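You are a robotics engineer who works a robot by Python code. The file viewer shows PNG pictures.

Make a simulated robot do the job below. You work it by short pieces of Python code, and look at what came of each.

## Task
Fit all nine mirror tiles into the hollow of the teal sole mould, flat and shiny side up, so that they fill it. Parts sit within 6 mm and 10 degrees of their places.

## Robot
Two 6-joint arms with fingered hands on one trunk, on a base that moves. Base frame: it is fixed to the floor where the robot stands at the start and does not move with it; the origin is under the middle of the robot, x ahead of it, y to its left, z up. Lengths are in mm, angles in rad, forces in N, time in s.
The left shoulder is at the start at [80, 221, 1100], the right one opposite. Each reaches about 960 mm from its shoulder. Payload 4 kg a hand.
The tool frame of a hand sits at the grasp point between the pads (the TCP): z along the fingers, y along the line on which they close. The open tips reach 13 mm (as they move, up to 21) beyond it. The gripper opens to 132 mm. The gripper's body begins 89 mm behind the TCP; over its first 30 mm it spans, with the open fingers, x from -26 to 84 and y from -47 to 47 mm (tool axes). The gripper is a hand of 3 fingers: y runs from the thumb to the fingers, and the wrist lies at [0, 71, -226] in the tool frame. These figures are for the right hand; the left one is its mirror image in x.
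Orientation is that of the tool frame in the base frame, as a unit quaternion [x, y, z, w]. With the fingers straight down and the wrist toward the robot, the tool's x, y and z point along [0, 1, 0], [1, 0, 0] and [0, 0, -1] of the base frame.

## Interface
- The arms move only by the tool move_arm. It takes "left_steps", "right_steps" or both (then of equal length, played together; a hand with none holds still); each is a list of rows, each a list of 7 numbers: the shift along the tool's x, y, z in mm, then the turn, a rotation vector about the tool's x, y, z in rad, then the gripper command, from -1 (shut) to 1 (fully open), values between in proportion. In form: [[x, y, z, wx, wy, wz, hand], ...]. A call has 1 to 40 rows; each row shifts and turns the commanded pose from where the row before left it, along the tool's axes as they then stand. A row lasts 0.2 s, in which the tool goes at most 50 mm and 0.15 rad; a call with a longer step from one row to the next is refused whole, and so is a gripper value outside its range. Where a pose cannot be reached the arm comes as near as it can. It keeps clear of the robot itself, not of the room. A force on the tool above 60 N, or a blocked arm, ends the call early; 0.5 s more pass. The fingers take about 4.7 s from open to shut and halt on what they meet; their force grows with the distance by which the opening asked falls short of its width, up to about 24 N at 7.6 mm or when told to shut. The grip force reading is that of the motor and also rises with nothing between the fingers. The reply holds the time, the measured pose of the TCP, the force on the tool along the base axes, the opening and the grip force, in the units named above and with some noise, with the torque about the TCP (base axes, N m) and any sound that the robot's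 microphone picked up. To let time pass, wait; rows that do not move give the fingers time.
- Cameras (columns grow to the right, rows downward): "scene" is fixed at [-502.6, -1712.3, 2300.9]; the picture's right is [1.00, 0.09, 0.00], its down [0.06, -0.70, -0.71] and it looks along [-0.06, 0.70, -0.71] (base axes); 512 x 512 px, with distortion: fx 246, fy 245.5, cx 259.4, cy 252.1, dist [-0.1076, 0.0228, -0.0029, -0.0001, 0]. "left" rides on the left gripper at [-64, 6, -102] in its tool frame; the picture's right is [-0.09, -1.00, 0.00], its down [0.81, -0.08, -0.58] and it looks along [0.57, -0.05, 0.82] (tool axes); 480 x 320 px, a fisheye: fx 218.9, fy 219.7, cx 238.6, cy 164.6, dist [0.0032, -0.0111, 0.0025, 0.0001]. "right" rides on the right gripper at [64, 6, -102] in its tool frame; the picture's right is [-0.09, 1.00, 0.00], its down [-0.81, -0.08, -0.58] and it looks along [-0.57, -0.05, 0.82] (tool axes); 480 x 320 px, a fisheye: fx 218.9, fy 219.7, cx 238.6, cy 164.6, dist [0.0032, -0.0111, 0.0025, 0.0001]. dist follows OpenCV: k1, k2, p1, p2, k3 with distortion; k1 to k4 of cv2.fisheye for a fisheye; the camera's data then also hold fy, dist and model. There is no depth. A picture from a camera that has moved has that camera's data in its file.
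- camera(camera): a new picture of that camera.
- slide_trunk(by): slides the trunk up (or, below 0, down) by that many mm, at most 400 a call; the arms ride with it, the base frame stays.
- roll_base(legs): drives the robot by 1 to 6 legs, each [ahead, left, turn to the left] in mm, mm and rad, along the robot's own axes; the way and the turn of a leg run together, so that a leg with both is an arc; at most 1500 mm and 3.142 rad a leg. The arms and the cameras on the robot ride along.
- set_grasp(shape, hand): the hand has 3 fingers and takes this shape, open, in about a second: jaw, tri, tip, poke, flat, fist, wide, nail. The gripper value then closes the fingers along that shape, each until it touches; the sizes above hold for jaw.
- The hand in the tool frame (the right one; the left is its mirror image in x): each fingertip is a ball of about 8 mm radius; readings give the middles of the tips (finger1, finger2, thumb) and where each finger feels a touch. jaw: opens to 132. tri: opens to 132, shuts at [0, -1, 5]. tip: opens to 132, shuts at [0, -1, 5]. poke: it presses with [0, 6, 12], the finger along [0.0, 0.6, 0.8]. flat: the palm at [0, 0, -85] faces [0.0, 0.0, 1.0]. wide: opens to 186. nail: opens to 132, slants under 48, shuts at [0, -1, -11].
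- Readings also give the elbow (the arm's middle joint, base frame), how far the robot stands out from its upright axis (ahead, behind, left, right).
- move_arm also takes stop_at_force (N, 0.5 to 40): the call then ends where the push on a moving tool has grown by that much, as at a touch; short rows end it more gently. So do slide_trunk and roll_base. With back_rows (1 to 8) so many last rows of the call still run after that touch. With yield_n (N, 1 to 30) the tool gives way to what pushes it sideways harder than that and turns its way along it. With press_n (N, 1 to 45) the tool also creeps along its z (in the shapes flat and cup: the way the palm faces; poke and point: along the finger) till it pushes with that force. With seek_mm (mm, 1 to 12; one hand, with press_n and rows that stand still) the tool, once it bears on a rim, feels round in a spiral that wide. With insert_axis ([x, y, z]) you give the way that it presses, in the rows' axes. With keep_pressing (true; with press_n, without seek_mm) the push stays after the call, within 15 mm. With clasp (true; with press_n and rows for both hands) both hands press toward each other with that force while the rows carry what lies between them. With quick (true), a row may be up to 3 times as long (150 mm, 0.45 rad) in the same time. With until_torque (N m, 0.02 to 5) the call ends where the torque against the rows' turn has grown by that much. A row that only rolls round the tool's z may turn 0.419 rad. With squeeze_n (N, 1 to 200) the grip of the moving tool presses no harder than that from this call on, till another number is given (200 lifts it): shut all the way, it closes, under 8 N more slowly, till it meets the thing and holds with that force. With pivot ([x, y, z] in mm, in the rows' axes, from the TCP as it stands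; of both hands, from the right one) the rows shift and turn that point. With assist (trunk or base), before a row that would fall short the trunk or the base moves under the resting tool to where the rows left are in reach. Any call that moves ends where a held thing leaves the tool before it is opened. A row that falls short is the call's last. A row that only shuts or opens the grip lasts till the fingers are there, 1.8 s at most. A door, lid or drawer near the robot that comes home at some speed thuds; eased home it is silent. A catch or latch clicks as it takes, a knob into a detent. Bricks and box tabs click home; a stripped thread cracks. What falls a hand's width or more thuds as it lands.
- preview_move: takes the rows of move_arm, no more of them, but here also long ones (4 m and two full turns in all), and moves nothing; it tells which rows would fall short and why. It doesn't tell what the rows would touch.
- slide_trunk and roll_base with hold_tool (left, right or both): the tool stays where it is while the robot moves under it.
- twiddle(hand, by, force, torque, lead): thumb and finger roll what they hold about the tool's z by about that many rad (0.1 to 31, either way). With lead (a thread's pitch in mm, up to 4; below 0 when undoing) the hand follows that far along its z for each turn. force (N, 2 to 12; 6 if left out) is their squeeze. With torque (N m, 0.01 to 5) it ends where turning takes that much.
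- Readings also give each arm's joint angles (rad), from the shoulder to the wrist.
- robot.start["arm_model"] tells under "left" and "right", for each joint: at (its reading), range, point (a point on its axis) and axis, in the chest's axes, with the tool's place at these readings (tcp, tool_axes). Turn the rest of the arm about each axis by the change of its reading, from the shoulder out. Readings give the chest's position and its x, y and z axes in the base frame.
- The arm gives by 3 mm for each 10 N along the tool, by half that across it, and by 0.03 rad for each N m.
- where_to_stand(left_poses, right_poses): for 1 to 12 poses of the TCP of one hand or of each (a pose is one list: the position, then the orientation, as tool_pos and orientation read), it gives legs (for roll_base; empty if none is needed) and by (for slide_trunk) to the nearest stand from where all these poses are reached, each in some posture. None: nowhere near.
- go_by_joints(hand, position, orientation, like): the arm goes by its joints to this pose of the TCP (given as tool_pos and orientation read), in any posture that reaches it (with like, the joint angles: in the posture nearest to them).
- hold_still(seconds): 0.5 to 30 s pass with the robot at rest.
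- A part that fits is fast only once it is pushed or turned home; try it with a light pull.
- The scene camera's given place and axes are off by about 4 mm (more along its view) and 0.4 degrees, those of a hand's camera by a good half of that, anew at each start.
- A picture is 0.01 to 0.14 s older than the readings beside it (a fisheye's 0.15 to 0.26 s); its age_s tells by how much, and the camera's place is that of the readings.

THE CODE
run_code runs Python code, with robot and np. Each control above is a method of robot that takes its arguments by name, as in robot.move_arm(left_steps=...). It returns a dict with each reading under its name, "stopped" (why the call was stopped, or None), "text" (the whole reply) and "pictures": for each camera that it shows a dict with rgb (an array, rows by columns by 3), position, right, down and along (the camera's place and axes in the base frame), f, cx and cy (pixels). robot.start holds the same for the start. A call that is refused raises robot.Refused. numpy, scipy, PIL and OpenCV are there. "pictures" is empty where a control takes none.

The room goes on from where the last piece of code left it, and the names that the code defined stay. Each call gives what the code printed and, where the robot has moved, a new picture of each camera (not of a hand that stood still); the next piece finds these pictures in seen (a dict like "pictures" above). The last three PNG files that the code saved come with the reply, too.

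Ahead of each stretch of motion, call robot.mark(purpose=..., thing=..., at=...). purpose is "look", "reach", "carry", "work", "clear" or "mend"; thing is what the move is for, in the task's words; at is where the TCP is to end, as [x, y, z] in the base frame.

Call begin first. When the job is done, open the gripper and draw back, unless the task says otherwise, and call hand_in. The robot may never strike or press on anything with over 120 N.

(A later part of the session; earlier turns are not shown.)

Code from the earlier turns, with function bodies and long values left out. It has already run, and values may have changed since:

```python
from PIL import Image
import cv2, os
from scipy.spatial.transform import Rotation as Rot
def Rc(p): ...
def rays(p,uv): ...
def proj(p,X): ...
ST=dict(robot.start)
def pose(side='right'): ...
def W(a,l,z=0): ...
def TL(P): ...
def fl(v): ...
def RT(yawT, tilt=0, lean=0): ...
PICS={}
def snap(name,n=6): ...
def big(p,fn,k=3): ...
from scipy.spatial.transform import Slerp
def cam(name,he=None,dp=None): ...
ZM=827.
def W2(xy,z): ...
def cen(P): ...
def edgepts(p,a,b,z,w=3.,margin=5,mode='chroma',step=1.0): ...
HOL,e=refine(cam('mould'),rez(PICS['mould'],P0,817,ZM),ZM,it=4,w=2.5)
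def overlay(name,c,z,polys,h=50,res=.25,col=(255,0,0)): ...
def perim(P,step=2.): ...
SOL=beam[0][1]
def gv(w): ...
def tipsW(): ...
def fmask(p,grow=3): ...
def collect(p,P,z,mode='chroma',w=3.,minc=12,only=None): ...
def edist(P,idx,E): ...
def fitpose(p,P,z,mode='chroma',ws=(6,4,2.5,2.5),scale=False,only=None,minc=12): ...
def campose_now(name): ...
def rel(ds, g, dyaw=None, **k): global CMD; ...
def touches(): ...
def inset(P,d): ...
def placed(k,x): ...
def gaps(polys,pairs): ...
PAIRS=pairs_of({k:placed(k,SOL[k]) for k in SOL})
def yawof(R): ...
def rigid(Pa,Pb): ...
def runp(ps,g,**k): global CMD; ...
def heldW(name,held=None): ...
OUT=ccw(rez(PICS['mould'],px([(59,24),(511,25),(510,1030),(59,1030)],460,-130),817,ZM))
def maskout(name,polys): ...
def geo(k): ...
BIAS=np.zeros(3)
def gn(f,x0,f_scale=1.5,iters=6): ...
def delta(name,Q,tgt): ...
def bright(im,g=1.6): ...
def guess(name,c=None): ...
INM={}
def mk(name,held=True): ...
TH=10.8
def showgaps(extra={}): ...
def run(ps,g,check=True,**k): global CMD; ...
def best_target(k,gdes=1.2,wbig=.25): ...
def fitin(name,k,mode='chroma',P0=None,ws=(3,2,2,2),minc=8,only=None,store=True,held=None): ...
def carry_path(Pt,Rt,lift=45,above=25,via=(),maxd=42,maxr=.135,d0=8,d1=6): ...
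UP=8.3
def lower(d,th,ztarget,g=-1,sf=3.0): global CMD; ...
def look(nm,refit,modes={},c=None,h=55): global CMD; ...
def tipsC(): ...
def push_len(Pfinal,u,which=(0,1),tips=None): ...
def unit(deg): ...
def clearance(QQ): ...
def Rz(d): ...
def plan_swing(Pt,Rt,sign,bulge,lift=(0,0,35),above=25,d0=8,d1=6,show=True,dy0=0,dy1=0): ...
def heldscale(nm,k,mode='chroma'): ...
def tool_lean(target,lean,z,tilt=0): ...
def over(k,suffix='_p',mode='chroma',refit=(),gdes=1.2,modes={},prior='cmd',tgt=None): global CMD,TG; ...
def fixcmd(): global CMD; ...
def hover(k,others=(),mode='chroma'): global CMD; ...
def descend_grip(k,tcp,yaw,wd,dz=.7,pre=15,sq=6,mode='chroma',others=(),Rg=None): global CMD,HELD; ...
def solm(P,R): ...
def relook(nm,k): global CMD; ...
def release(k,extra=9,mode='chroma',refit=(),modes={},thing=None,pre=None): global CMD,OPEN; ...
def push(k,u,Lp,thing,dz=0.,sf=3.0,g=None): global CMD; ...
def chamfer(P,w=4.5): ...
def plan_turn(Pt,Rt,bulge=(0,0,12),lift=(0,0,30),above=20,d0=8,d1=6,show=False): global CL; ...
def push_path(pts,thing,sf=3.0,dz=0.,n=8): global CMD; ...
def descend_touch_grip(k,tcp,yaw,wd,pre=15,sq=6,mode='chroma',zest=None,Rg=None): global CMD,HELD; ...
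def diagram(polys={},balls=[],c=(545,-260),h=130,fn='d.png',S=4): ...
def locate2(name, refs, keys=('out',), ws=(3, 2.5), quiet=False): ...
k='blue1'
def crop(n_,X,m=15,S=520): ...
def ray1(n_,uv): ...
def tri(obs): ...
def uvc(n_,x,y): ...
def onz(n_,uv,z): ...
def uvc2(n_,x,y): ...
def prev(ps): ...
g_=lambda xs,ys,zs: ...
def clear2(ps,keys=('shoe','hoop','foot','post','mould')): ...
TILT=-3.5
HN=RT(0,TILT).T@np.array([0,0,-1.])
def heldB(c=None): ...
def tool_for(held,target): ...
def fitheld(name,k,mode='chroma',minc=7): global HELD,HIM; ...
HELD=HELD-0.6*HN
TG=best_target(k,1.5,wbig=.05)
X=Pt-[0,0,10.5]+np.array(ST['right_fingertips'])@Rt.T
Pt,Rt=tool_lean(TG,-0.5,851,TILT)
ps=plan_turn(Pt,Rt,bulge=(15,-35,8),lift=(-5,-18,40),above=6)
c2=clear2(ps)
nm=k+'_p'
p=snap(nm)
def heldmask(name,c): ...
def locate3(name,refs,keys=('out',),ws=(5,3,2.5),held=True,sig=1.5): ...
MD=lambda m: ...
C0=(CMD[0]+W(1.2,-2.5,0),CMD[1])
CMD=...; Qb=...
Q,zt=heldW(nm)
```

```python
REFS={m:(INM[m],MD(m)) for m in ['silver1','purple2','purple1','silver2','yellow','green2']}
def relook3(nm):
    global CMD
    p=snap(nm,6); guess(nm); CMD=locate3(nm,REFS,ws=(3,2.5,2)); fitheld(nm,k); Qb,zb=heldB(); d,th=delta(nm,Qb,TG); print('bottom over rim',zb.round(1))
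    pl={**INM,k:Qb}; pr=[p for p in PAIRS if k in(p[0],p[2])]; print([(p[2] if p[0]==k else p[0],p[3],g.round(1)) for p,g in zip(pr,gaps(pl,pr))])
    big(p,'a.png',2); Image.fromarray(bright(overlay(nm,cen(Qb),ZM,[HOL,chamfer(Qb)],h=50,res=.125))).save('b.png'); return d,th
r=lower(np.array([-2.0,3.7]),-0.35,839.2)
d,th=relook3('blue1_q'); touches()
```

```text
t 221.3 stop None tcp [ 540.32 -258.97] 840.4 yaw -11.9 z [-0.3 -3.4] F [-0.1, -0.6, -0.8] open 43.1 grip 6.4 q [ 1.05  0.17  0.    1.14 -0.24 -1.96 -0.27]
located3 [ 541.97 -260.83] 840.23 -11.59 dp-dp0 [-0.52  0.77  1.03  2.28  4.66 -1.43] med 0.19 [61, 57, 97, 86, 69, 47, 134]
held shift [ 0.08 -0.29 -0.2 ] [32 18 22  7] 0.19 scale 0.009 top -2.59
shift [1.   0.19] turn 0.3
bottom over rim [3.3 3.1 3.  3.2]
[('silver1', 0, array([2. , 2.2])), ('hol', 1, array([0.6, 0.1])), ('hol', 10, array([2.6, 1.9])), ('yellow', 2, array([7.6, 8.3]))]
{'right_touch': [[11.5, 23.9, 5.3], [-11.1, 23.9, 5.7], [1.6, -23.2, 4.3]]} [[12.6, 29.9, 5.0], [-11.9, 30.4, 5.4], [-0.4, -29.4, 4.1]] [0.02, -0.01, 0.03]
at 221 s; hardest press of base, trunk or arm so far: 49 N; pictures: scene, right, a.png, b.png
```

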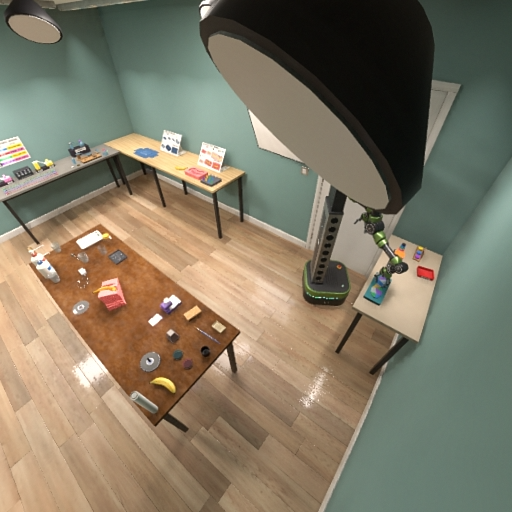

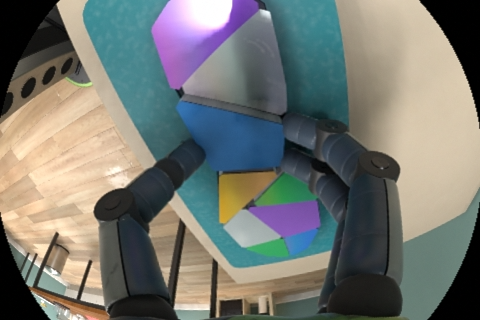

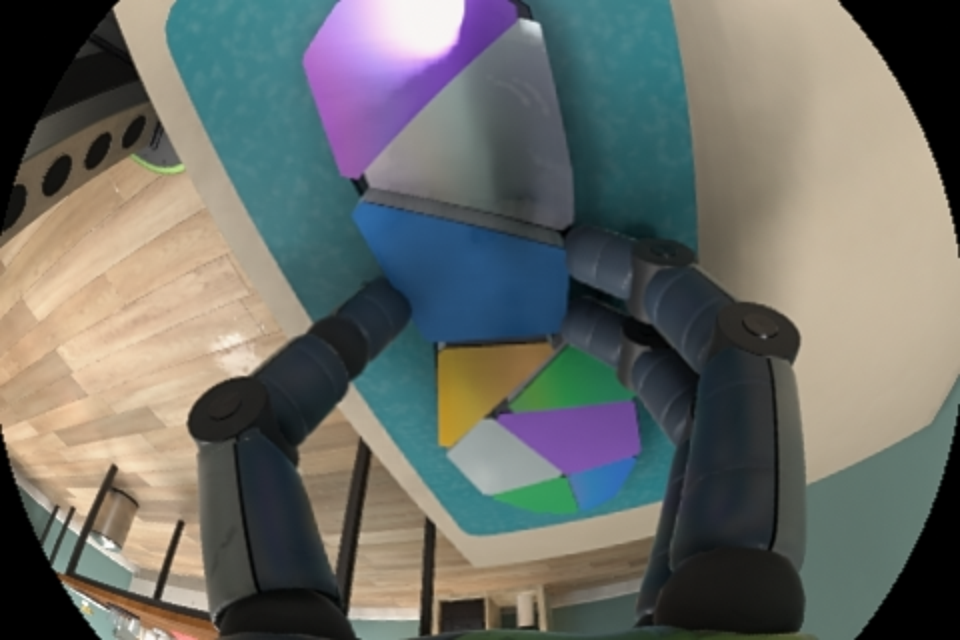

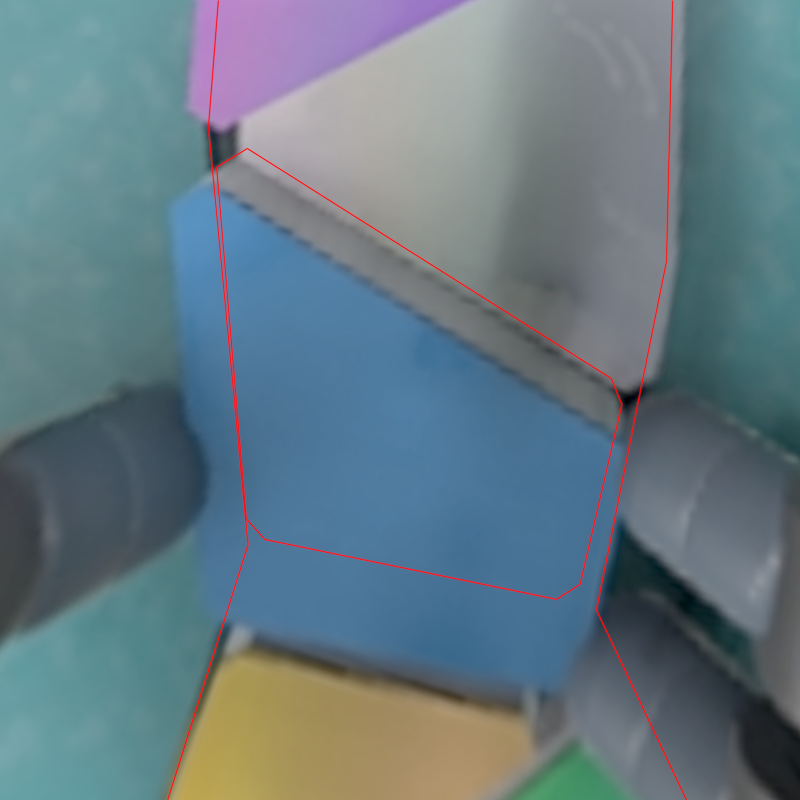

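```python
r=rel([(.6,.1,-.9),(.35,.1,-.6),(0,0,-.2)],-1,dyaw=[.2,.1,0],stop_at_force=3.0)
d,th=relook3('blue1_r'); touches()
```

```text
t 222.2 stop None tcp [ 541.76 -258.06] 839.9 yaw -11.5 z [-0.4 -3.4] F [0.2, 0.8, -0.4] open 43.1 grip 6.1 q [ 1.04  0.17  0.    1.13 -0.24 -1.96 -0.27]
located3 [ 542.78 -260.97] 839.75 -11.22 dp-dp0 [-0.29 -0.21  1.22  0.68  1.5   1.34] med 0.19 [61, 57, 97, 86, 71, 54, 134]
held shift [-0.    0.09  0.15] [32 18 22  6] 0.1 scale 0.004 top -2.59
shift [0.18 0.24] turn -0.23
bottom over rim [2.8 2.7 2.6 2.7]
[('silver1', 0, array([2. , 1.6])), ('hol', 1, array([1., 1.])), ('hol', 10, array([1.7, 1.2])), ('yellow', 2, array([7.6, 8.6]))]
{'right_touch': [[11.8, 25.3, 6.9], [-11.1, 23.8, 5.7], [1.9, -23.9, 4.2]]} [[12.6, 29.9, 5.0], [-11.9, 30.4, 5.4], [-0.4, -29.4, 4.1]] [-0.02, -0.01, -0.01]
at 222 s; hardest press of base, trunk or arm so far: 49 N; pictures: scene, a.png, b.png
```

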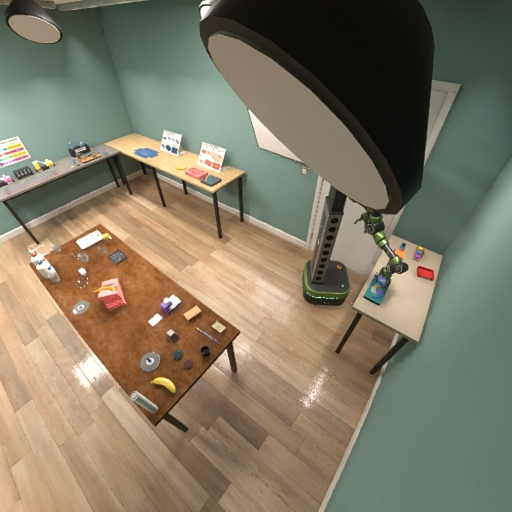

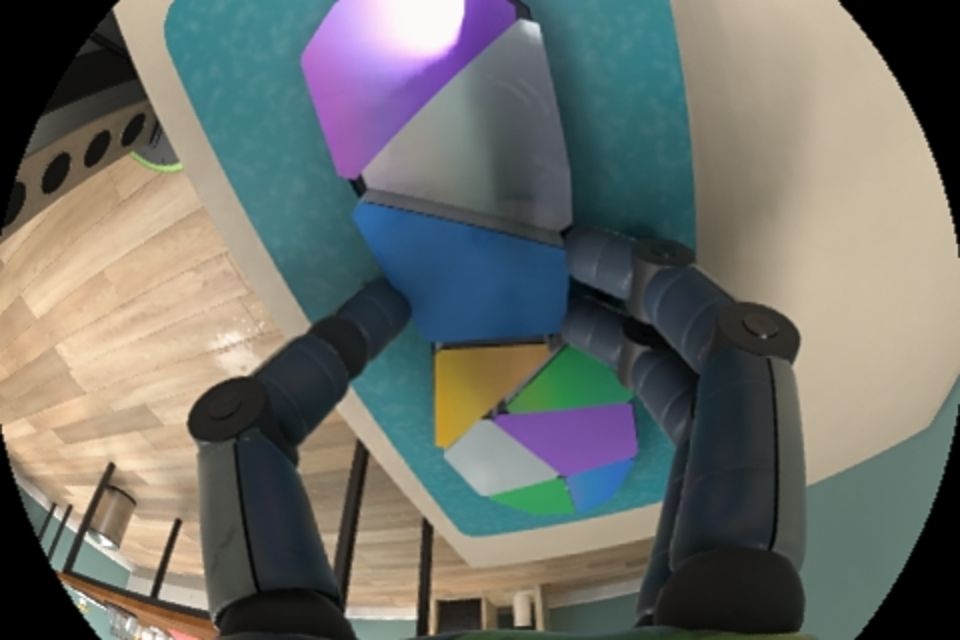

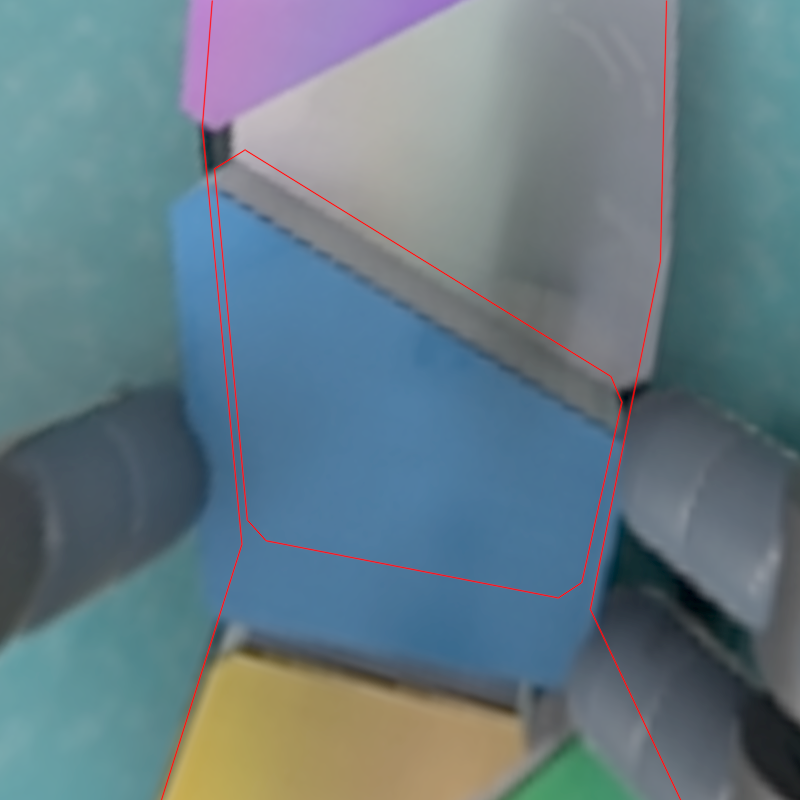

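```python
robot.mark(purpose='clear',thing='blue mirror tile',at=fl(CMD[0]))
OPEN=ST['right_opening']+9
rel([(0,0,0)],gv(OPEN)); INM[k]=heldB()[0]
def look3(nm,refit,refs=None,c=(545,-270),h=70):
    global CMD
    p=snap(nm,6); guess(nm); big(p,'a.png',2); CMD=locate3(nm,REFS if refs is None else refs,ws=(3,2.5,2),held=False)
    for m in refit: fitin(nm,m,MD(m))
    showgaps()
    Image.fromarray(np.hstack([bright(overlay(nm,c,ZM+UP,[],h=h,res=h/375),1.2),bright(overlay(nm,c,ZM+UP,list(INM.values()),h=h,res=h/375),1.2)])).save('b.png')
look3('blue1_s',[k]); print(tipsC()); touches()
```

```text
t 223.1 stop None tcp [ 541.73 -258.2 ] 839.8 yaw -11.5 z [-0.4 -3.4] F [-1.3, -0.1, 0.1] open 50.2 grip 0.1 q [ 1.04  0.17  0.    1.13 -0.24 -1.96 -0.27]
located3 [ 542.84 -261.86] 839.02 -11.11 dp-dp0 [-0.43 -0.79 -0.73 -0.26 -2.26  1.84] med 0.21 [92, 57, 97, 86, 86, 58, 134]
blue1 off its place [-0.36 -0.14] -0.11 deg; scale 0.003 [32 26 22 12] 0.1
purple2/hol12 [2.3 2.2]; purple2/hol13 [3.  2.2]; purple2/hol14 [1.4 1.2]; purple2/hol0 [0.8 0.9]; purple2/silver1 [-0.1  0. ]; silver1/hol10 [0.3 0.6]; silver1/hol11 [ 0.1 -0.2]; silver1/blue1 [2.8 2.3]; blue1/hol1 [0.7 0.8]; blue1/hol10 [1.6 1.2]; blue1/yellow [6.8 7.9]; yellow/hol2 [ 1.5 -0.5]; yellow/green2 [4.  2.4]; yellow/silver2 [ 0.7 -0.5]; green2/hol9 [-0.   0.3]; green2/purple1 [-0.6 -0.6]; silver2/hol3 [0.6 1. ]; silver2/purple1 [-0.1  0. ]; silver2/green1 [-0.1 -0.3]; purple1/hol8 [1.4 1.7]; purple1/blue2 [-1.3 -1. ]; blue2/hol7 [0.7 1.1]; blue2/hol6 [0.6 0.8]; blue2/green1 [0.  0.1]; green1/hol5 [1.  1.1]; green1/hol4 [1.  1.5]
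[[ 578.5  -256.85  833.45]
 [ 574.13 -280.6   835.02]
 [ 509.73 -256.73  834.6 ]]
{'right_touch': [[11.8, 25.3, 6.9], [-11.1, 23.8, 5.7], [1.9, -23.9, 4.2]]} [[12.1, 34.0, 5.1], [-12.1, 34.3, 4.9], [-1.1, -33.5, 4.3]] [0.0, 0.02, -0.04]
at 223 s; hardest press of base, trunk or arm so far: 49 N; pictures: scene, right, a.png, b.png
```

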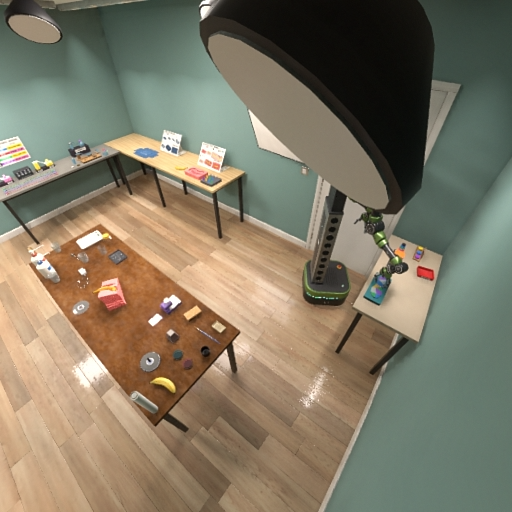

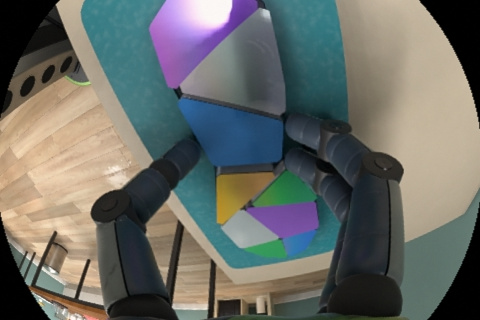

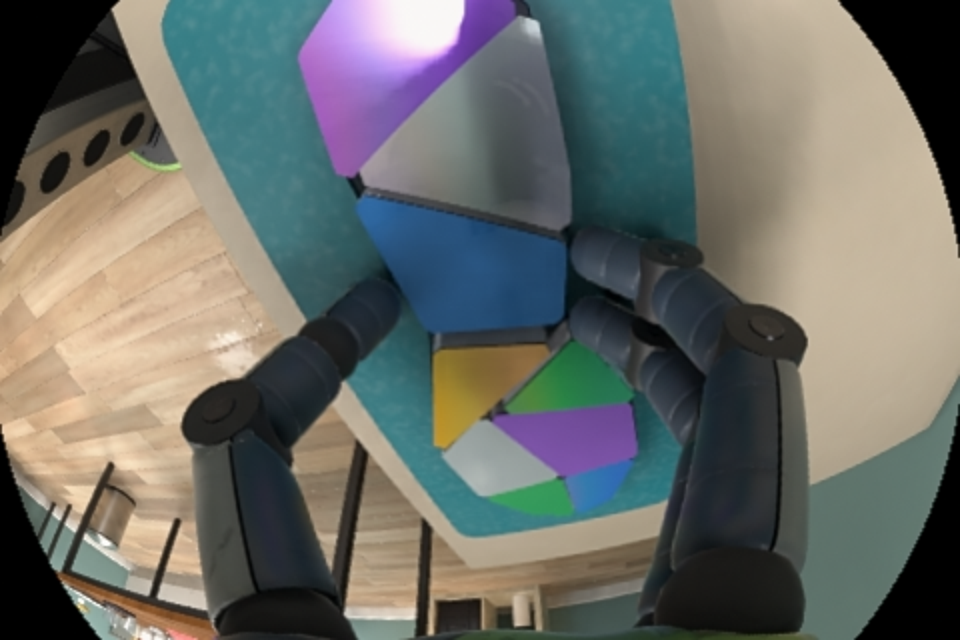

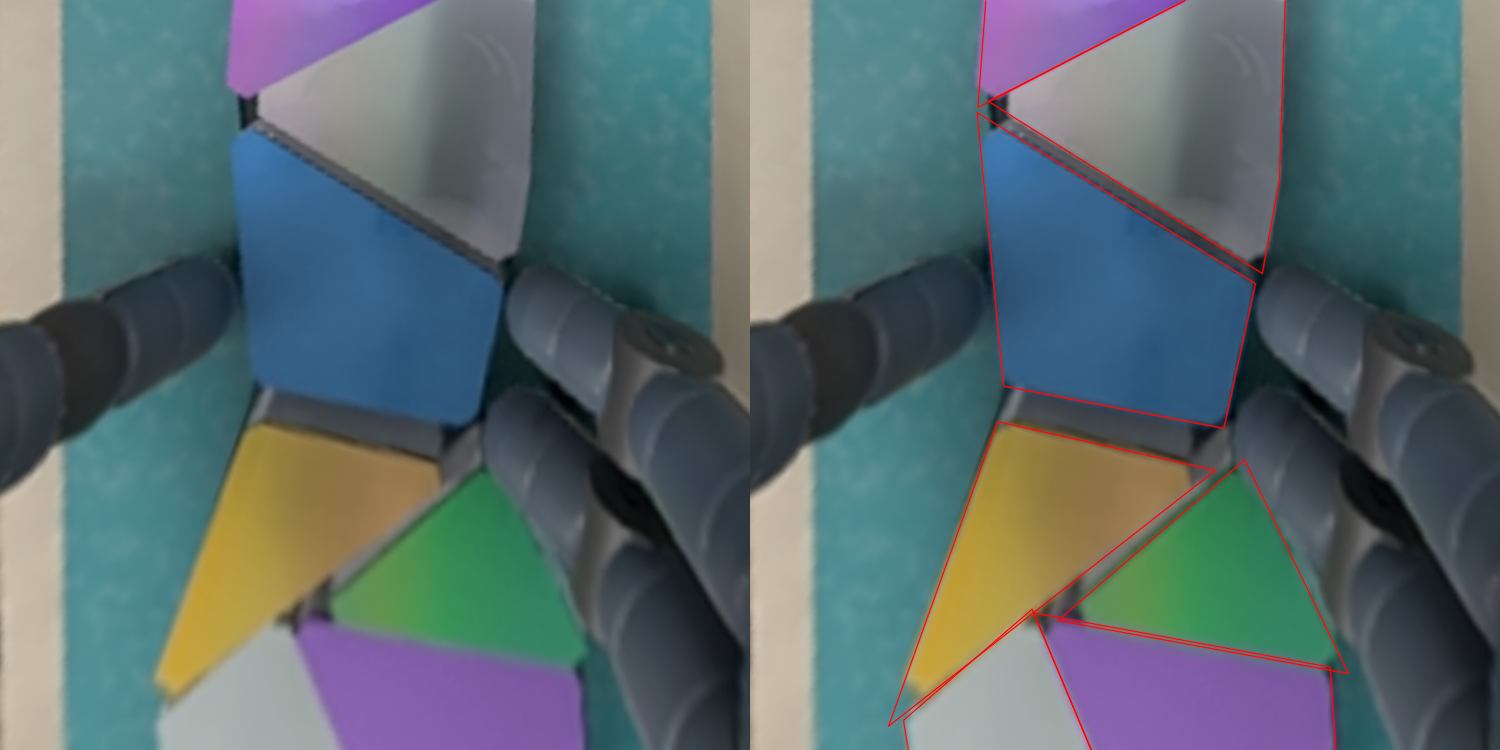

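```python
def thumb_pose(c,zc,R): return W(*c,zc)-R@np.array(ST['right_fingertips'][2]),R
def touch_top(m,thing,R,rise):
    global CMD
    Pt,_=thumb_pose(cen(INM[m]),ZM+UP+9.5+2.5,R)
    robot.mark(purpose='reach',thing=thing,at=fl(Pt-[0,0,2.5]))
    sl=Slerp([0,1],Rot.from_matrix([CMD[1],R])); P0=CMD[0]; ztop=max(P0[2]+rise,Pt[2]+3)
    ps=[CMD]
    for v,z in [(0,P0[2]+rise*.35),(.02,P0[2]+rise*.85),(.2,ztop),(.5,ztop+1),(.8,ztop),(.96,Pt[2]+1.5),(1,Pt[2])]:
        ps.append((np.r_[(P0+(Pt-P0)*v)[:2],z],sl(v).as_matrix()))
    print(prev(ps)); run(ps,gv(OPEN)); CMD=ps[-1]; c0=CMD; z0=pose()[0][2]
    r=rel([(0,0,-1)]*7,gv(OPEN),stop_at_force=2.5); CMD=(c0[0]+[0,0,pose()[0][2]-z0],c0[1]); touches(); return r
Rd=RT(yawof(CMD[1]),TILT,-7)
r=touch_top('yellow','gold mirror tile',Rd,11)
REFS2={m:(INM[m],MD(m)) for m in ['blue1','purple1','silver2']}
look3('yellow_w',[],REFS2,c=(545,-300)); print(tipsC(),cen(INM['yellow']))
```

```text
every row is in reach
t 224.9 stop None tcp [ 559.68 -302.07] 852.8 yaw -11.3 z [ 6.2 -5.1] F [0.5, -0.7, 0.0] open 51.6 grip 0.0 q [ 1.13  0.18  0.    1.18 -0.26 -1.88 -0.35]
t 226.1 stop stopped in row 3 (right hand): the force on the tool changed by as much as was asked; the commanded pose now lies on the row's line, as far along as the tool got tcp [ 558.74 -302.07] 850.6 yaw -11.3 z [ 6.  -5.2] F [-0.5, 0.6, 0.9] open 51.7 grip 0.1 q [ 1.13  0.18  0.    1.17 -0.26 -1.87 -0.35]
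{'right_touch': [None, None, [6.1, -37.6, 13.9]]} [[12.1, 34.0, 5.1], [-12.1, 34.3, 4.9], [-0.5, -35.0, 4.1]] [0.0, 0.02, -0.02]
located3 [ 561.23 -304.62] 850.78 -10.87 dp-dp0 [ 1.17  0.12  0.73 -4.12  3.75 -3.92] med 0.16 [92, 97, 80, 130]
purple2/hol12 [2.3 2.2]; purple2/hol13 [3.  2.2]; purple2/hol14 [1.4 1.2]; purple2/hol0 [0.8 0.9]; purple2/silver1 [-0.1  0. ]; silver1/hol10 [0.3 0.6]; silver1/hol11 [ 0.1 -0.2]; silver1/blue1 [2.8 2.3]; blue1/hol1 [0.7 0.8]; blue1/hol10 [1.6 1.2]; blue1/yellow [6.8 7.9]; yellow/hol2 [ 1.5 -0.5]; yellow/green2 [4.  2.4]; yellow/silver2 [ 0.7 -0.5]; green2/hol9 [-0.   0.3]; green2/purple1 [-0.6 -0.6]; silver2/hol3 [0.6 1. ]; silver2/purple1 [-0.1  0. ]; silver2/green1 [-0.1 -0.3]; purple1/hol8 [1.4 1.7]; purple1/blue2 [-1.3 -1. ]; blue2/hol7 [0.7 1.1]; blue2/hol6 [0.6 0.8]; blue2/green1 [0.  0.1]; green1/hol5 [1.  1.1]; green1/hol4 [1.  1.5]
[[ 597.29 -299.59  849.06]
 [ 592.82 -323.31  850.91]
 [ 527.46 -298.92  842.49]] [ 527.88 -300.61]
at 226 s; hardest press of base, trunk or arm so far: 49 N; pictures: scene, right, a.png, b.png
```

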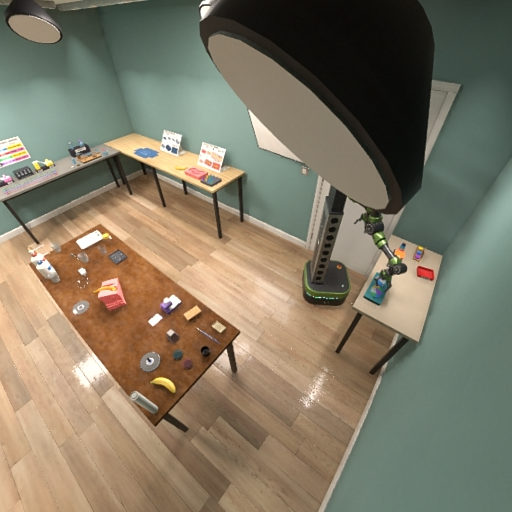

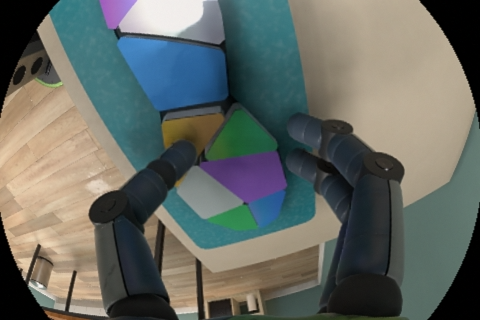

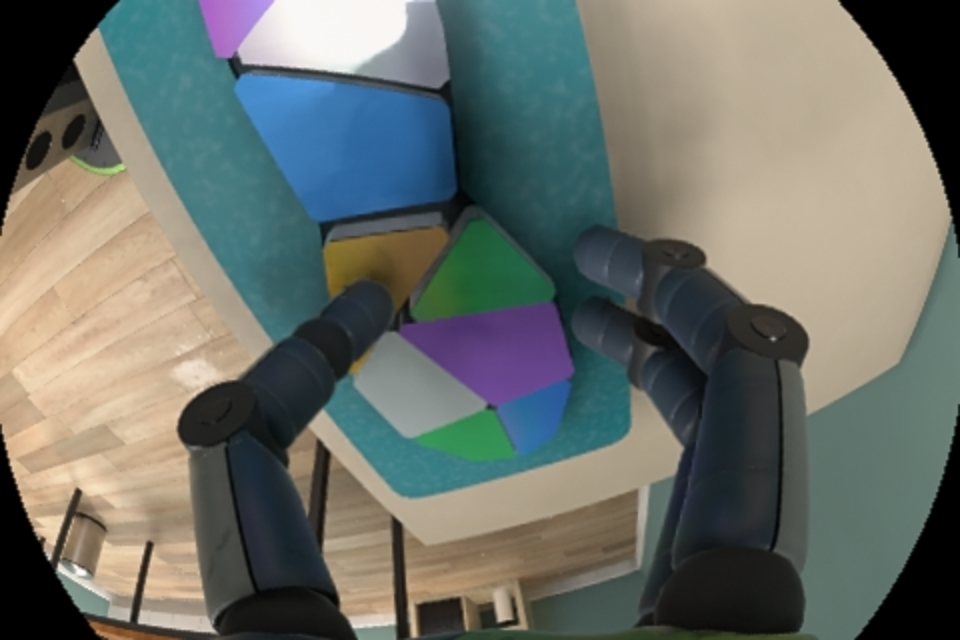

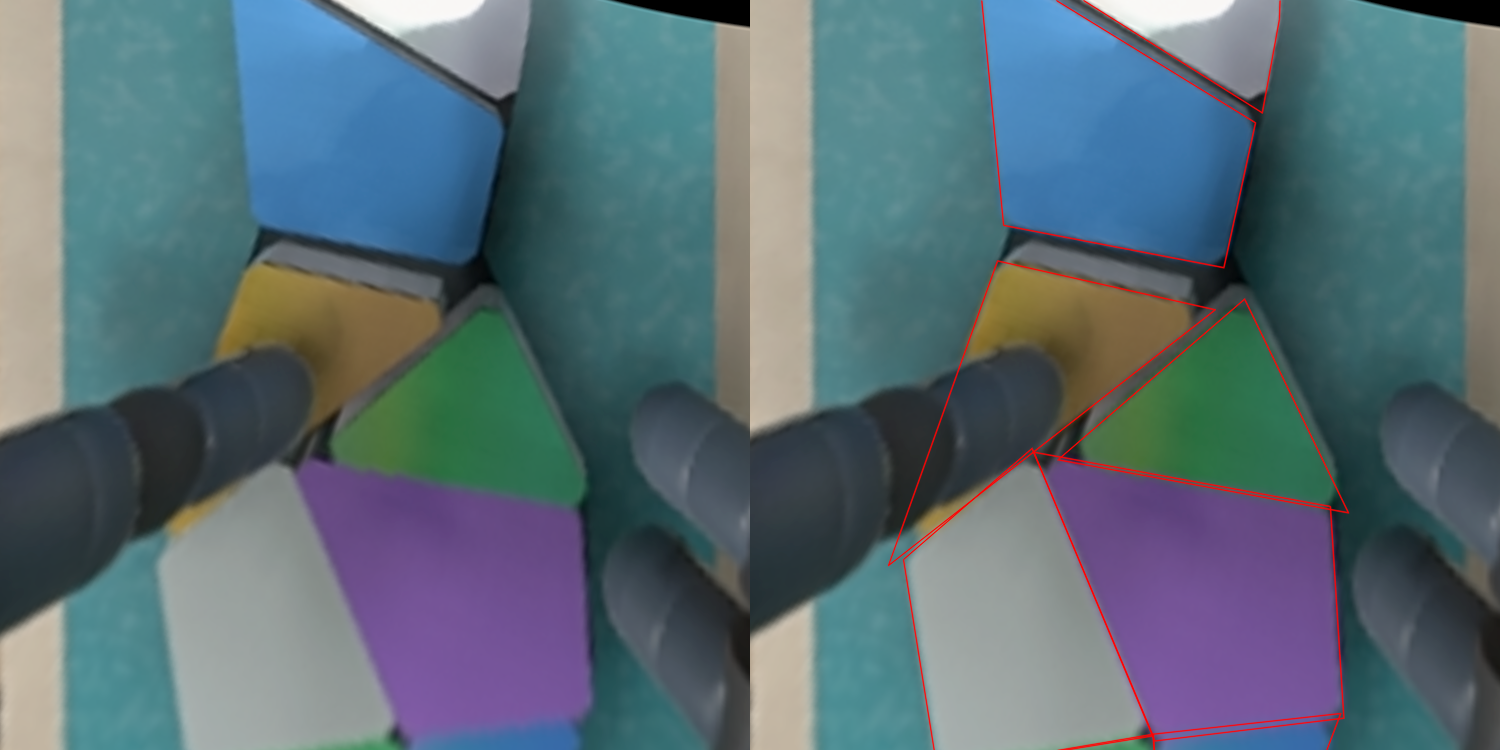

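```python
def drag(m,v,thing,pn=3.0):
    global CMD
    c0=CMD; z0=pose()[0][2]; robot.mark(purpose='work',thing=thing,at=fl(CMD[0]+W(*v,0)))
    fr=[0,.1,.18,.22,.22,.18,.1]
    r=rel([(*(np.array(v)*f_),0) for f_ in fr],gv(OPEN),press_n=pn)
    CMD=(c0[0]+W(*v,pose()[0][2]-z0),c0[1]); touches(); return r
def fitmoved(nm,m,v):
    best=None; c=cam(nm); c['mask']=fmask(c,0)
    for f_ in (0,.5,1):
        Q,x,O,e=fitpose(c,INM[m]+np.array(v)*f_,ZM+UP,MD(m),ws=(2.5,2,2),minc=8); N_=placed(m,SOL[m]); print(m,f_,cen(Q)-cen(N_),round(np.degrees(rigid(N_,Q)[0]),1),len(O),round(e,2))
        if best is None or len(O)/(e+.15)>best[0]: best=(len(O)/(e+.15),Q)
    INM[m]=best[1]
v=unit(66)*6.3
r=drag('yellow',v,'gold mirror tile')
nm='yellow_x'; p=snap(nm,6); guess(nm); CMD=locate3(nm,REFS2,ws=(3,2.5,2),held=False); fitmoved(nm,'yellow',v)
look3(nm,['yellow','green2'],REFS2,c=(545,-300))
```

```text
t 228.0 stop None tcp [ 562.11 -296.53] 851.3 yaw -11.2 z [ 6.  -5.1] F [-2.2, 0.1, 2.2] open 52.3 grip 0.1 q [ 1.11  0.18  0.    1.17 -0.25 -1.88 -0.34]
{'right_touch': [None, None, [4.5, -37.8, 13.5]]} [[12.1, 34.0, 5.1], [-12.1, 34.3, 4.9], [-0.5, -35.0, 4.1]] [0.07, 0.07, 0.03]
located3 [ 563.31 -300.49] 850.85 -10.72 dp-dp0 [-1.28 -1.12 -0.63  3.21 -0.35  2.8 ] med 0.18 [92, 97, 85, 133]
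yellow 0 [-1.46 -4.99] -2.3 65 0.09
yellow 0.5 [-1.46 -4.99] -2.3 65 0.1
yellow 1 [2.2  0.58] -3.8 51 1.02
located3 [ 563.31 -300.48] 850.85 -10.72 dp-dp0 [-0.    0.   -0.    0.01 -0.01  0.14] med 0.18 [92, 97, 85, 133]
yellow off its place [-1.46 -4.99] -2.27 deg; scale 0.005 [ 8 37 19] 0.1
green2 off its place [ 3.23 -4.56] 0.72 deg; scale 0.005 [21 26 20] 0.09
purple2/hol12 [2.3 2.2]; purple2/hol13 [3.  2.2]; purple2/hol14 [1.4 1.2]; purple2/hol0 [0.8 0.9]; purple2/silver1 [-0.1  0. ]; silver1/hol10 [0.3 0.6]; silver1/hol11 [ 0.1 -0.2]; silver1/blue1 [2.8 2.3]; blue1/hol1 [0.7 0.8]; blue1/hol10 [1.6 1.2]; blue1/yellow [5.7 6.9]; yellow/hol2 [ 1.8 -0.3]; yellow/green2 [4.2 2.4]; yellow/silver2 [ 1.1 -0.1]; green2/hol9 [-0.1  0.3]; green2/purple1 [-0.4 -0.3]; silver2/hol3 [0.6 1. ]; silver2/purple1 [-0.1  0. ]; silver2/green1 [-0.1 -0.3]; purple1/hol8 [1.4 1.7]; purple1/blue2 [-1.3 -1. ]; blue2/hol7 [0.7 1.1]; blue2/hol6 [0.6 0.8]; blue2/green1 [0.  0.1]; green1/hol5 [1.  1.1]; green1/hol4 [1.  1.5]
at 228 s; hardest press of base, trunk or arm so far: 49 N; pictures: scene, right, a.png, b.png
```

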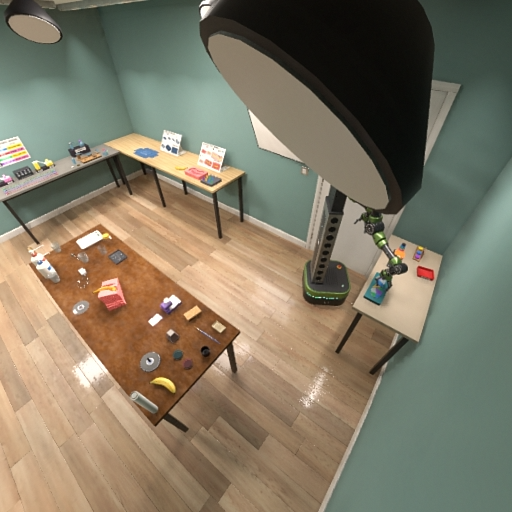

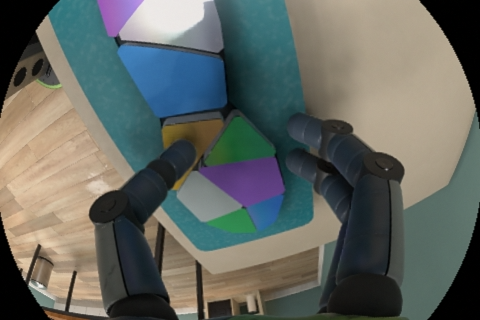

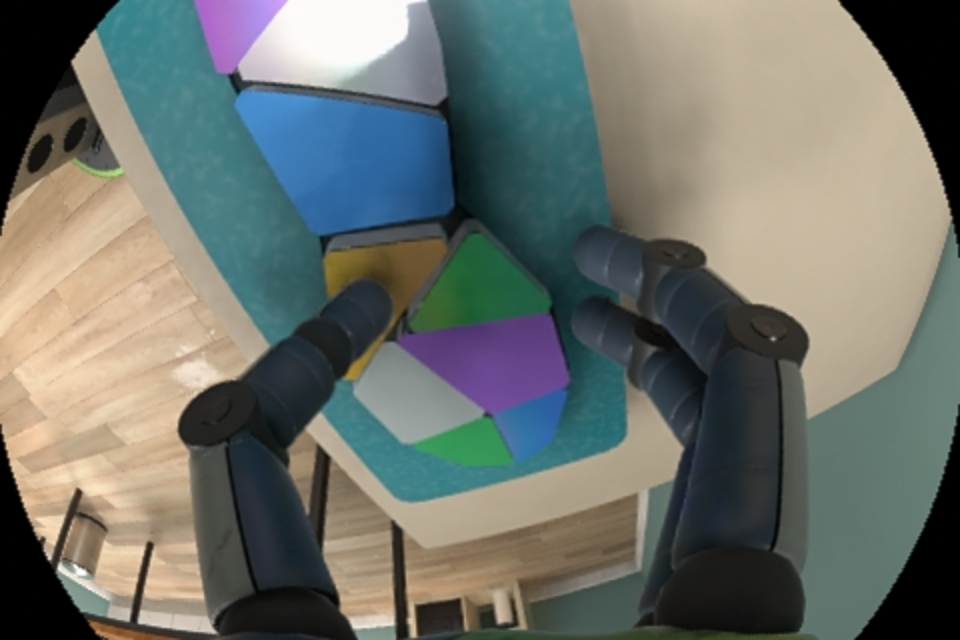

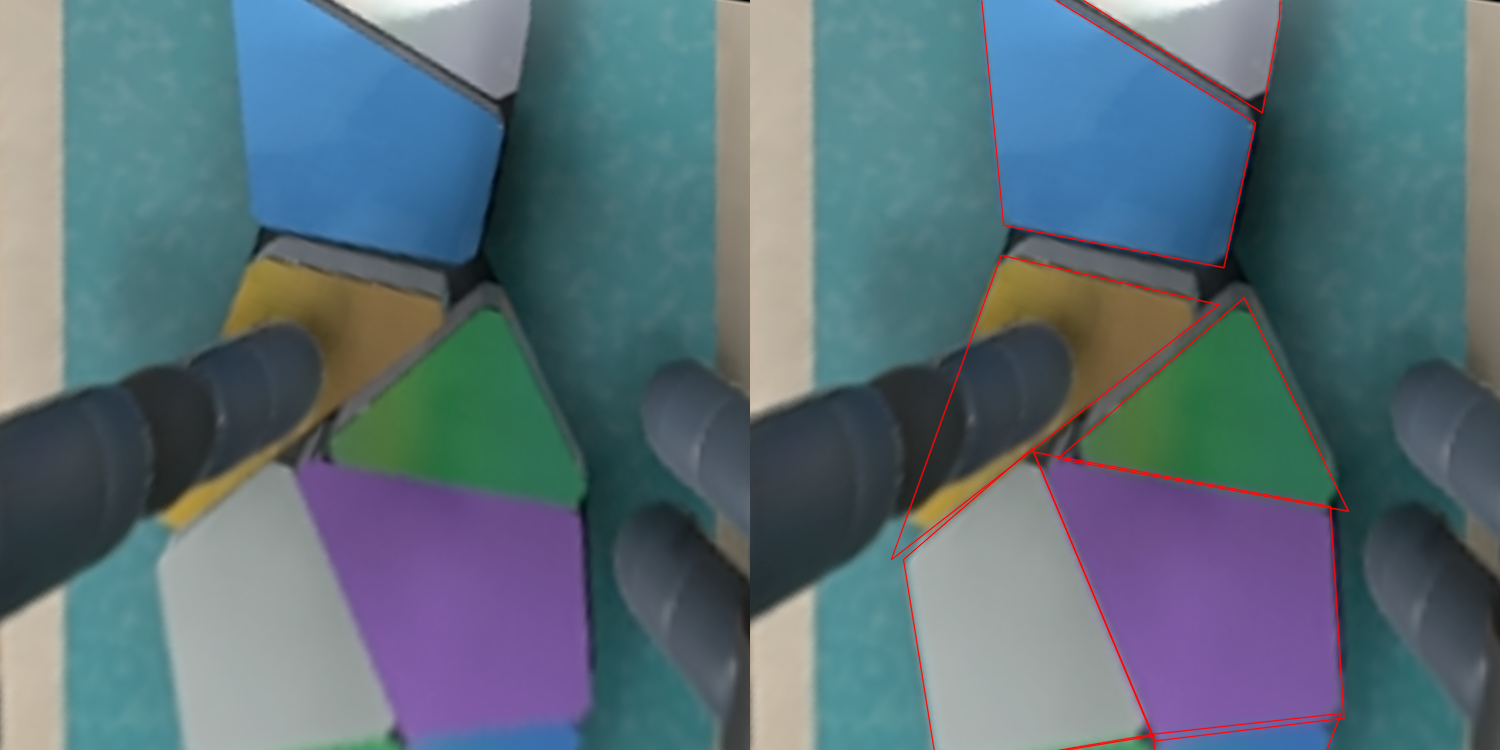

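```python
v=unit(64)*5.2
r=drag('yellow',v,'gold mirror tile',pn=6.0)
nm='yellow_y'; p=snap(nm,6); guess(nm); CMD=locate3(nm,REFS2,ws=(3,2.5,2),held=False); fitmoved(nm,'yellow',v)
look3(nm,['yellow','green2'],REFS2,c=(545,-300)); print(tipsC())
```

```text
t 230.0 stop None tcp [ 563.66 -291.66] 850.4 yaw -11.2 z [ 5.8 -5. ] F [-1.1, 0.6, 5.3] open 52.1 grip 0.0 q [ 1.1   0.19  0.    1.17 -0.24 -1.88 -0.33]
{'right_touch': [None, None, [5.0, -37.7, 13.6]]} [[12.1, 34.0, 5.1], [-12.1, 34.3, 4.9], [-0.5, -35.0, 4.1]] [0.12, 0.11, 0.04]
located3 [ 564.35 -297.75] 850.34 -10.63 dp-dp0 [-2.08 -0.99  0.39  1.9  -0.01  1.74] med 0.18 [92, 97, 86, 135]
yellow 0 [-0.99 -4.2 ] -2.6 64 0.09
yellow 0.5 [-0.98 -4.19] -2.6 64 0.09
yellow 1 [4.64 0.19] -2.1 60 0.15
located3 [ 564.35 -297.75] 850.33 -10.62 dp-dp0 [ 0.    0.   -0.01 -0.07  0.13  0.11] med 0.17 [92, 97, 86, 135]
yellow off its place [-0.99 -4.2 ] -2.62 deg; scale 0.002 [ 7 38 19] 0.1
green2 off its place [ 3.26 -4.53] 0.7 deg; scale 0.006 [21 26 20] 0.1
purple2/hol12 [2.3 2.2]; purple2/hol13 [3.  2.2]; purple2/hol14 [1.4 1.2]; purple2/hol0 [0.8 0.9]; purple2/silver1 [-0.1  0. ]; silver1/hol10 [0.3 0.6]; silver1/hol11 [ 0.1 -0.2]; silver1/blue1 [2.8 2.3]; blue1/hol1 [0.7 0.8]; blue1/hol10 [1.6 1.2]; blue1/yellow [4.7 6.1]; yellow/hol2 [ 2.1 -0.3]; yellow/green2 [4.5 2.5]; yellow/silver2 [1.6 0.3]; green2/hol9 [-0.2  0.2]; green2/purple1 [-0.3 -0.3]; silver2/hol3 [0.6 1. ]; silver2/purple1 [-0.1  0. ]; silver2/green1 [-0.1 -0.3]; purple1/hol8 [1.4 1.7]; purple1/blue2 [-1.3 -1. ]; blue2/hol7 [0.7 1.1]; blue2/hol6 [0.6 0.8]; blue2/green1 [0.  0.1]; green1/hol5 [1.  1.1]; green1/hol4 [1.  1.5]
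[[ 600.38 -292.54  848.54]
 [ 596.03 -316.29  850.3 ]
 [ 530.53 -292.18  842.15]]
at 230 s; hardest press of base, trunk or arm so far: 49 N; pictures: scene, right, a.png, b.png
```

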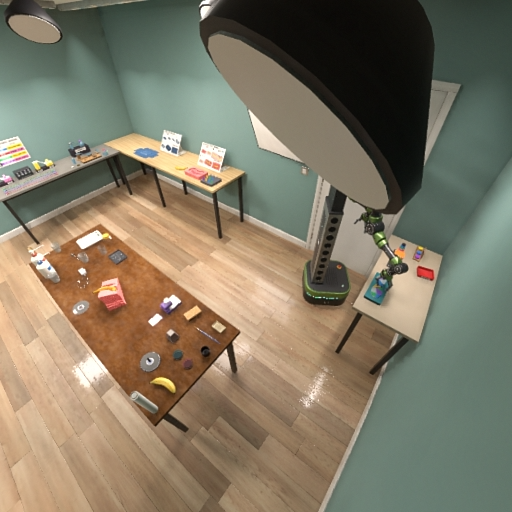

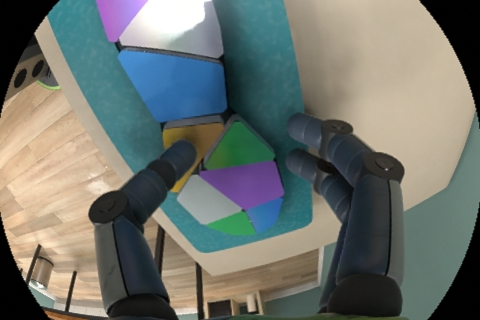

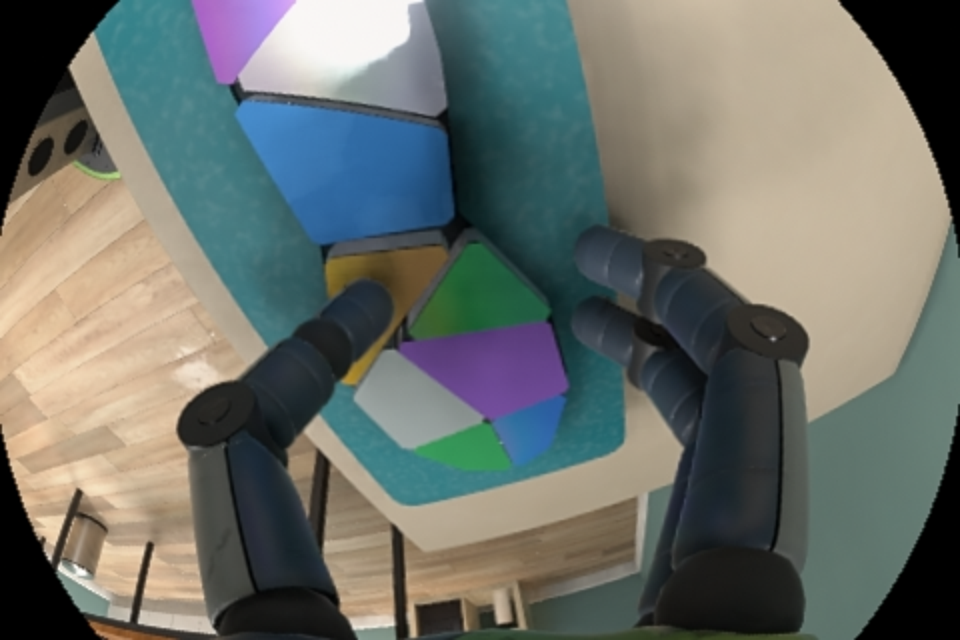

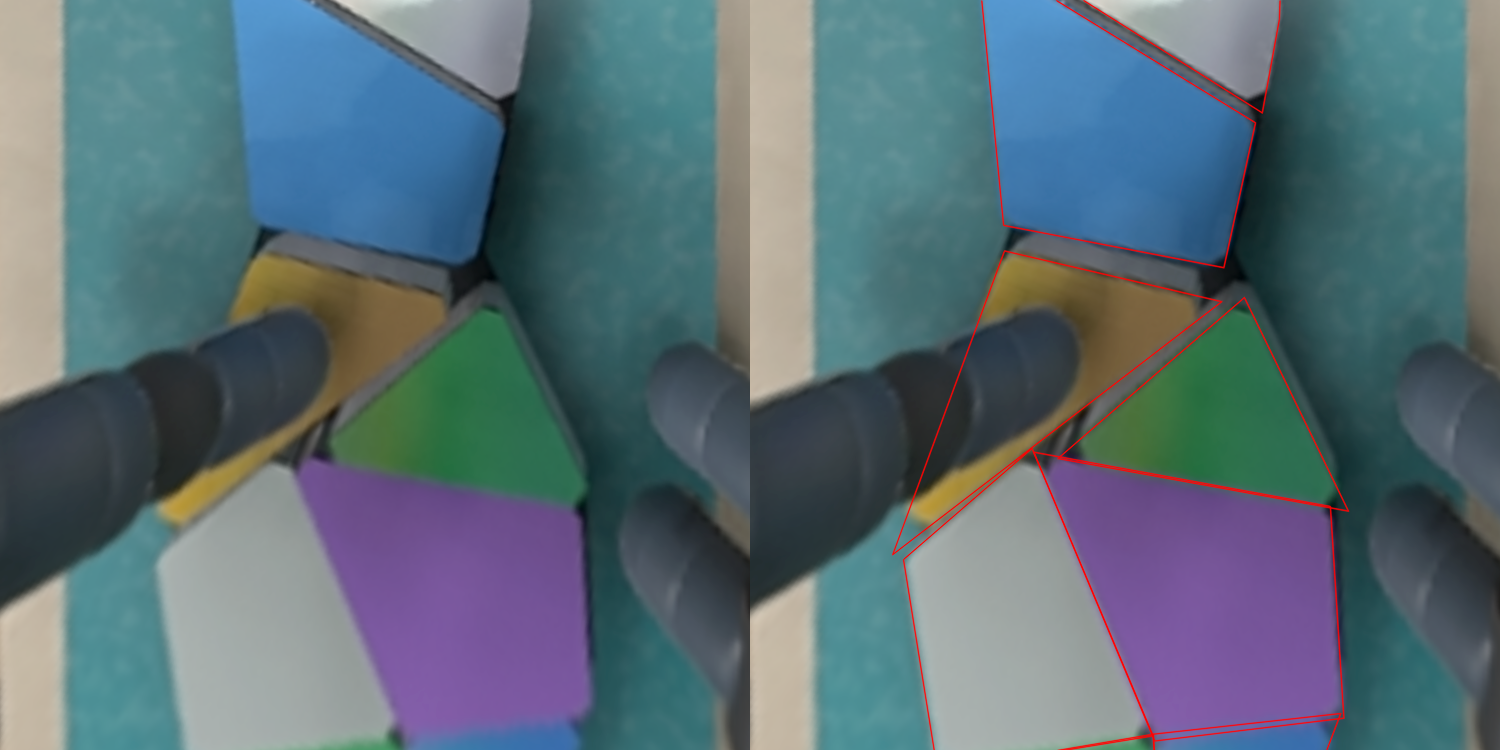

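```python
def knuckle(nm_,uv,x=10):
    c=cam(nm_); P,R=campose_now(nm_); o=R.T@(c['position']-P); d=R.T@rays(c,np.array([uv],float))[0]; X=o+d*(x-o[0])/d[0]; t=np.array(PICS[nm_]['tips'][2]); print(nm_,X,t,'inward angle',np.degrees(np.arctan2(t[1]-X[1],t[2]-X[2])).round(1),np.linalg.norm((t-X)[1:]).round(1))
knuckle('yellow_y',(107,208)); knuckle('silver1_h',(101,211)); knuckle('purple2_p',(120,202))
pl_=robot.camera(camera='left')['pictures']['left']
Pl_=np.array(ST['left_tool_pos']); Rl_=Rot.from_quat(ST['left_orientation']).as_matrix()
c=dict(PICS['far'],position=np.array(pl_['position']),right=pl_['right'],down=pl_['down'],along=pl_['along'])
o=Rl_.T@(c['position']-Pl_); d=Rl_.T@rays(c,np.array([[369,204.]]))[0]; X=o+d*(-10-o[0])/d[0]; t=np.array(ST['left_fingertips'][2]); print(X,t,np.degrees(np.arctan2(t[1]-X[1],t[2]-X[2])),np.linalg.norm((t-X)[1:]))
Image.fromarray(np.hstack([bright(overlay(n_,(530,-430),801.4,[np.array([(440,-560),(700,-560),(700,-200),(440,-200)])],h=160,res=.6),1.0) for n_ in ('yellow_w','yellow_x','yellow_y')])).save('b.png')
for n_ in ('blue1_s','yellow_w','yellow_x','yellow_y'):
    c=cam(n_); E,vn=edgepts(c,np.array([450,-420.]),np.array([450,-370.]),801.4,12,(0,0),'rgb',5); E2,vn2=edgepts(c,np.array([470,-545.]),np.array([570,-545.]),801.4,25,(0,0),'rgb',8); print(n_,np.median(E[:,0]),np.median(E2[:,1]))
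```

```text
yellow_y [ 10.   -55.13 -48.92] [ -0.5 -35.    4.1] inward angle 20.8 56.7
silver1_h [ 10.   -57.57 -50.71] [  0.4 -41.4   4.2] inward angle 16.4 57.2
purple2_p [ 10.   -49.8  -45.38] [ -0.5 -22.3   4.8] inward angle 28.7 57.2
[-10.   -52.41 -48.19] [ -0.4 -75.3   4.5] -23.479413990756907 57.44381295140172
blue1_s 450.44999999999993 -547.6000000000004
yellow_w 450.19999999999993 -548.6000000000004
yellow_x 449.84999999999997 -549.8000000000004
yellow_y 449.0 -551.3000000000004
at 230 s; hardest press of base, trunk or arm so far: 49 N; pictures: b.png
```

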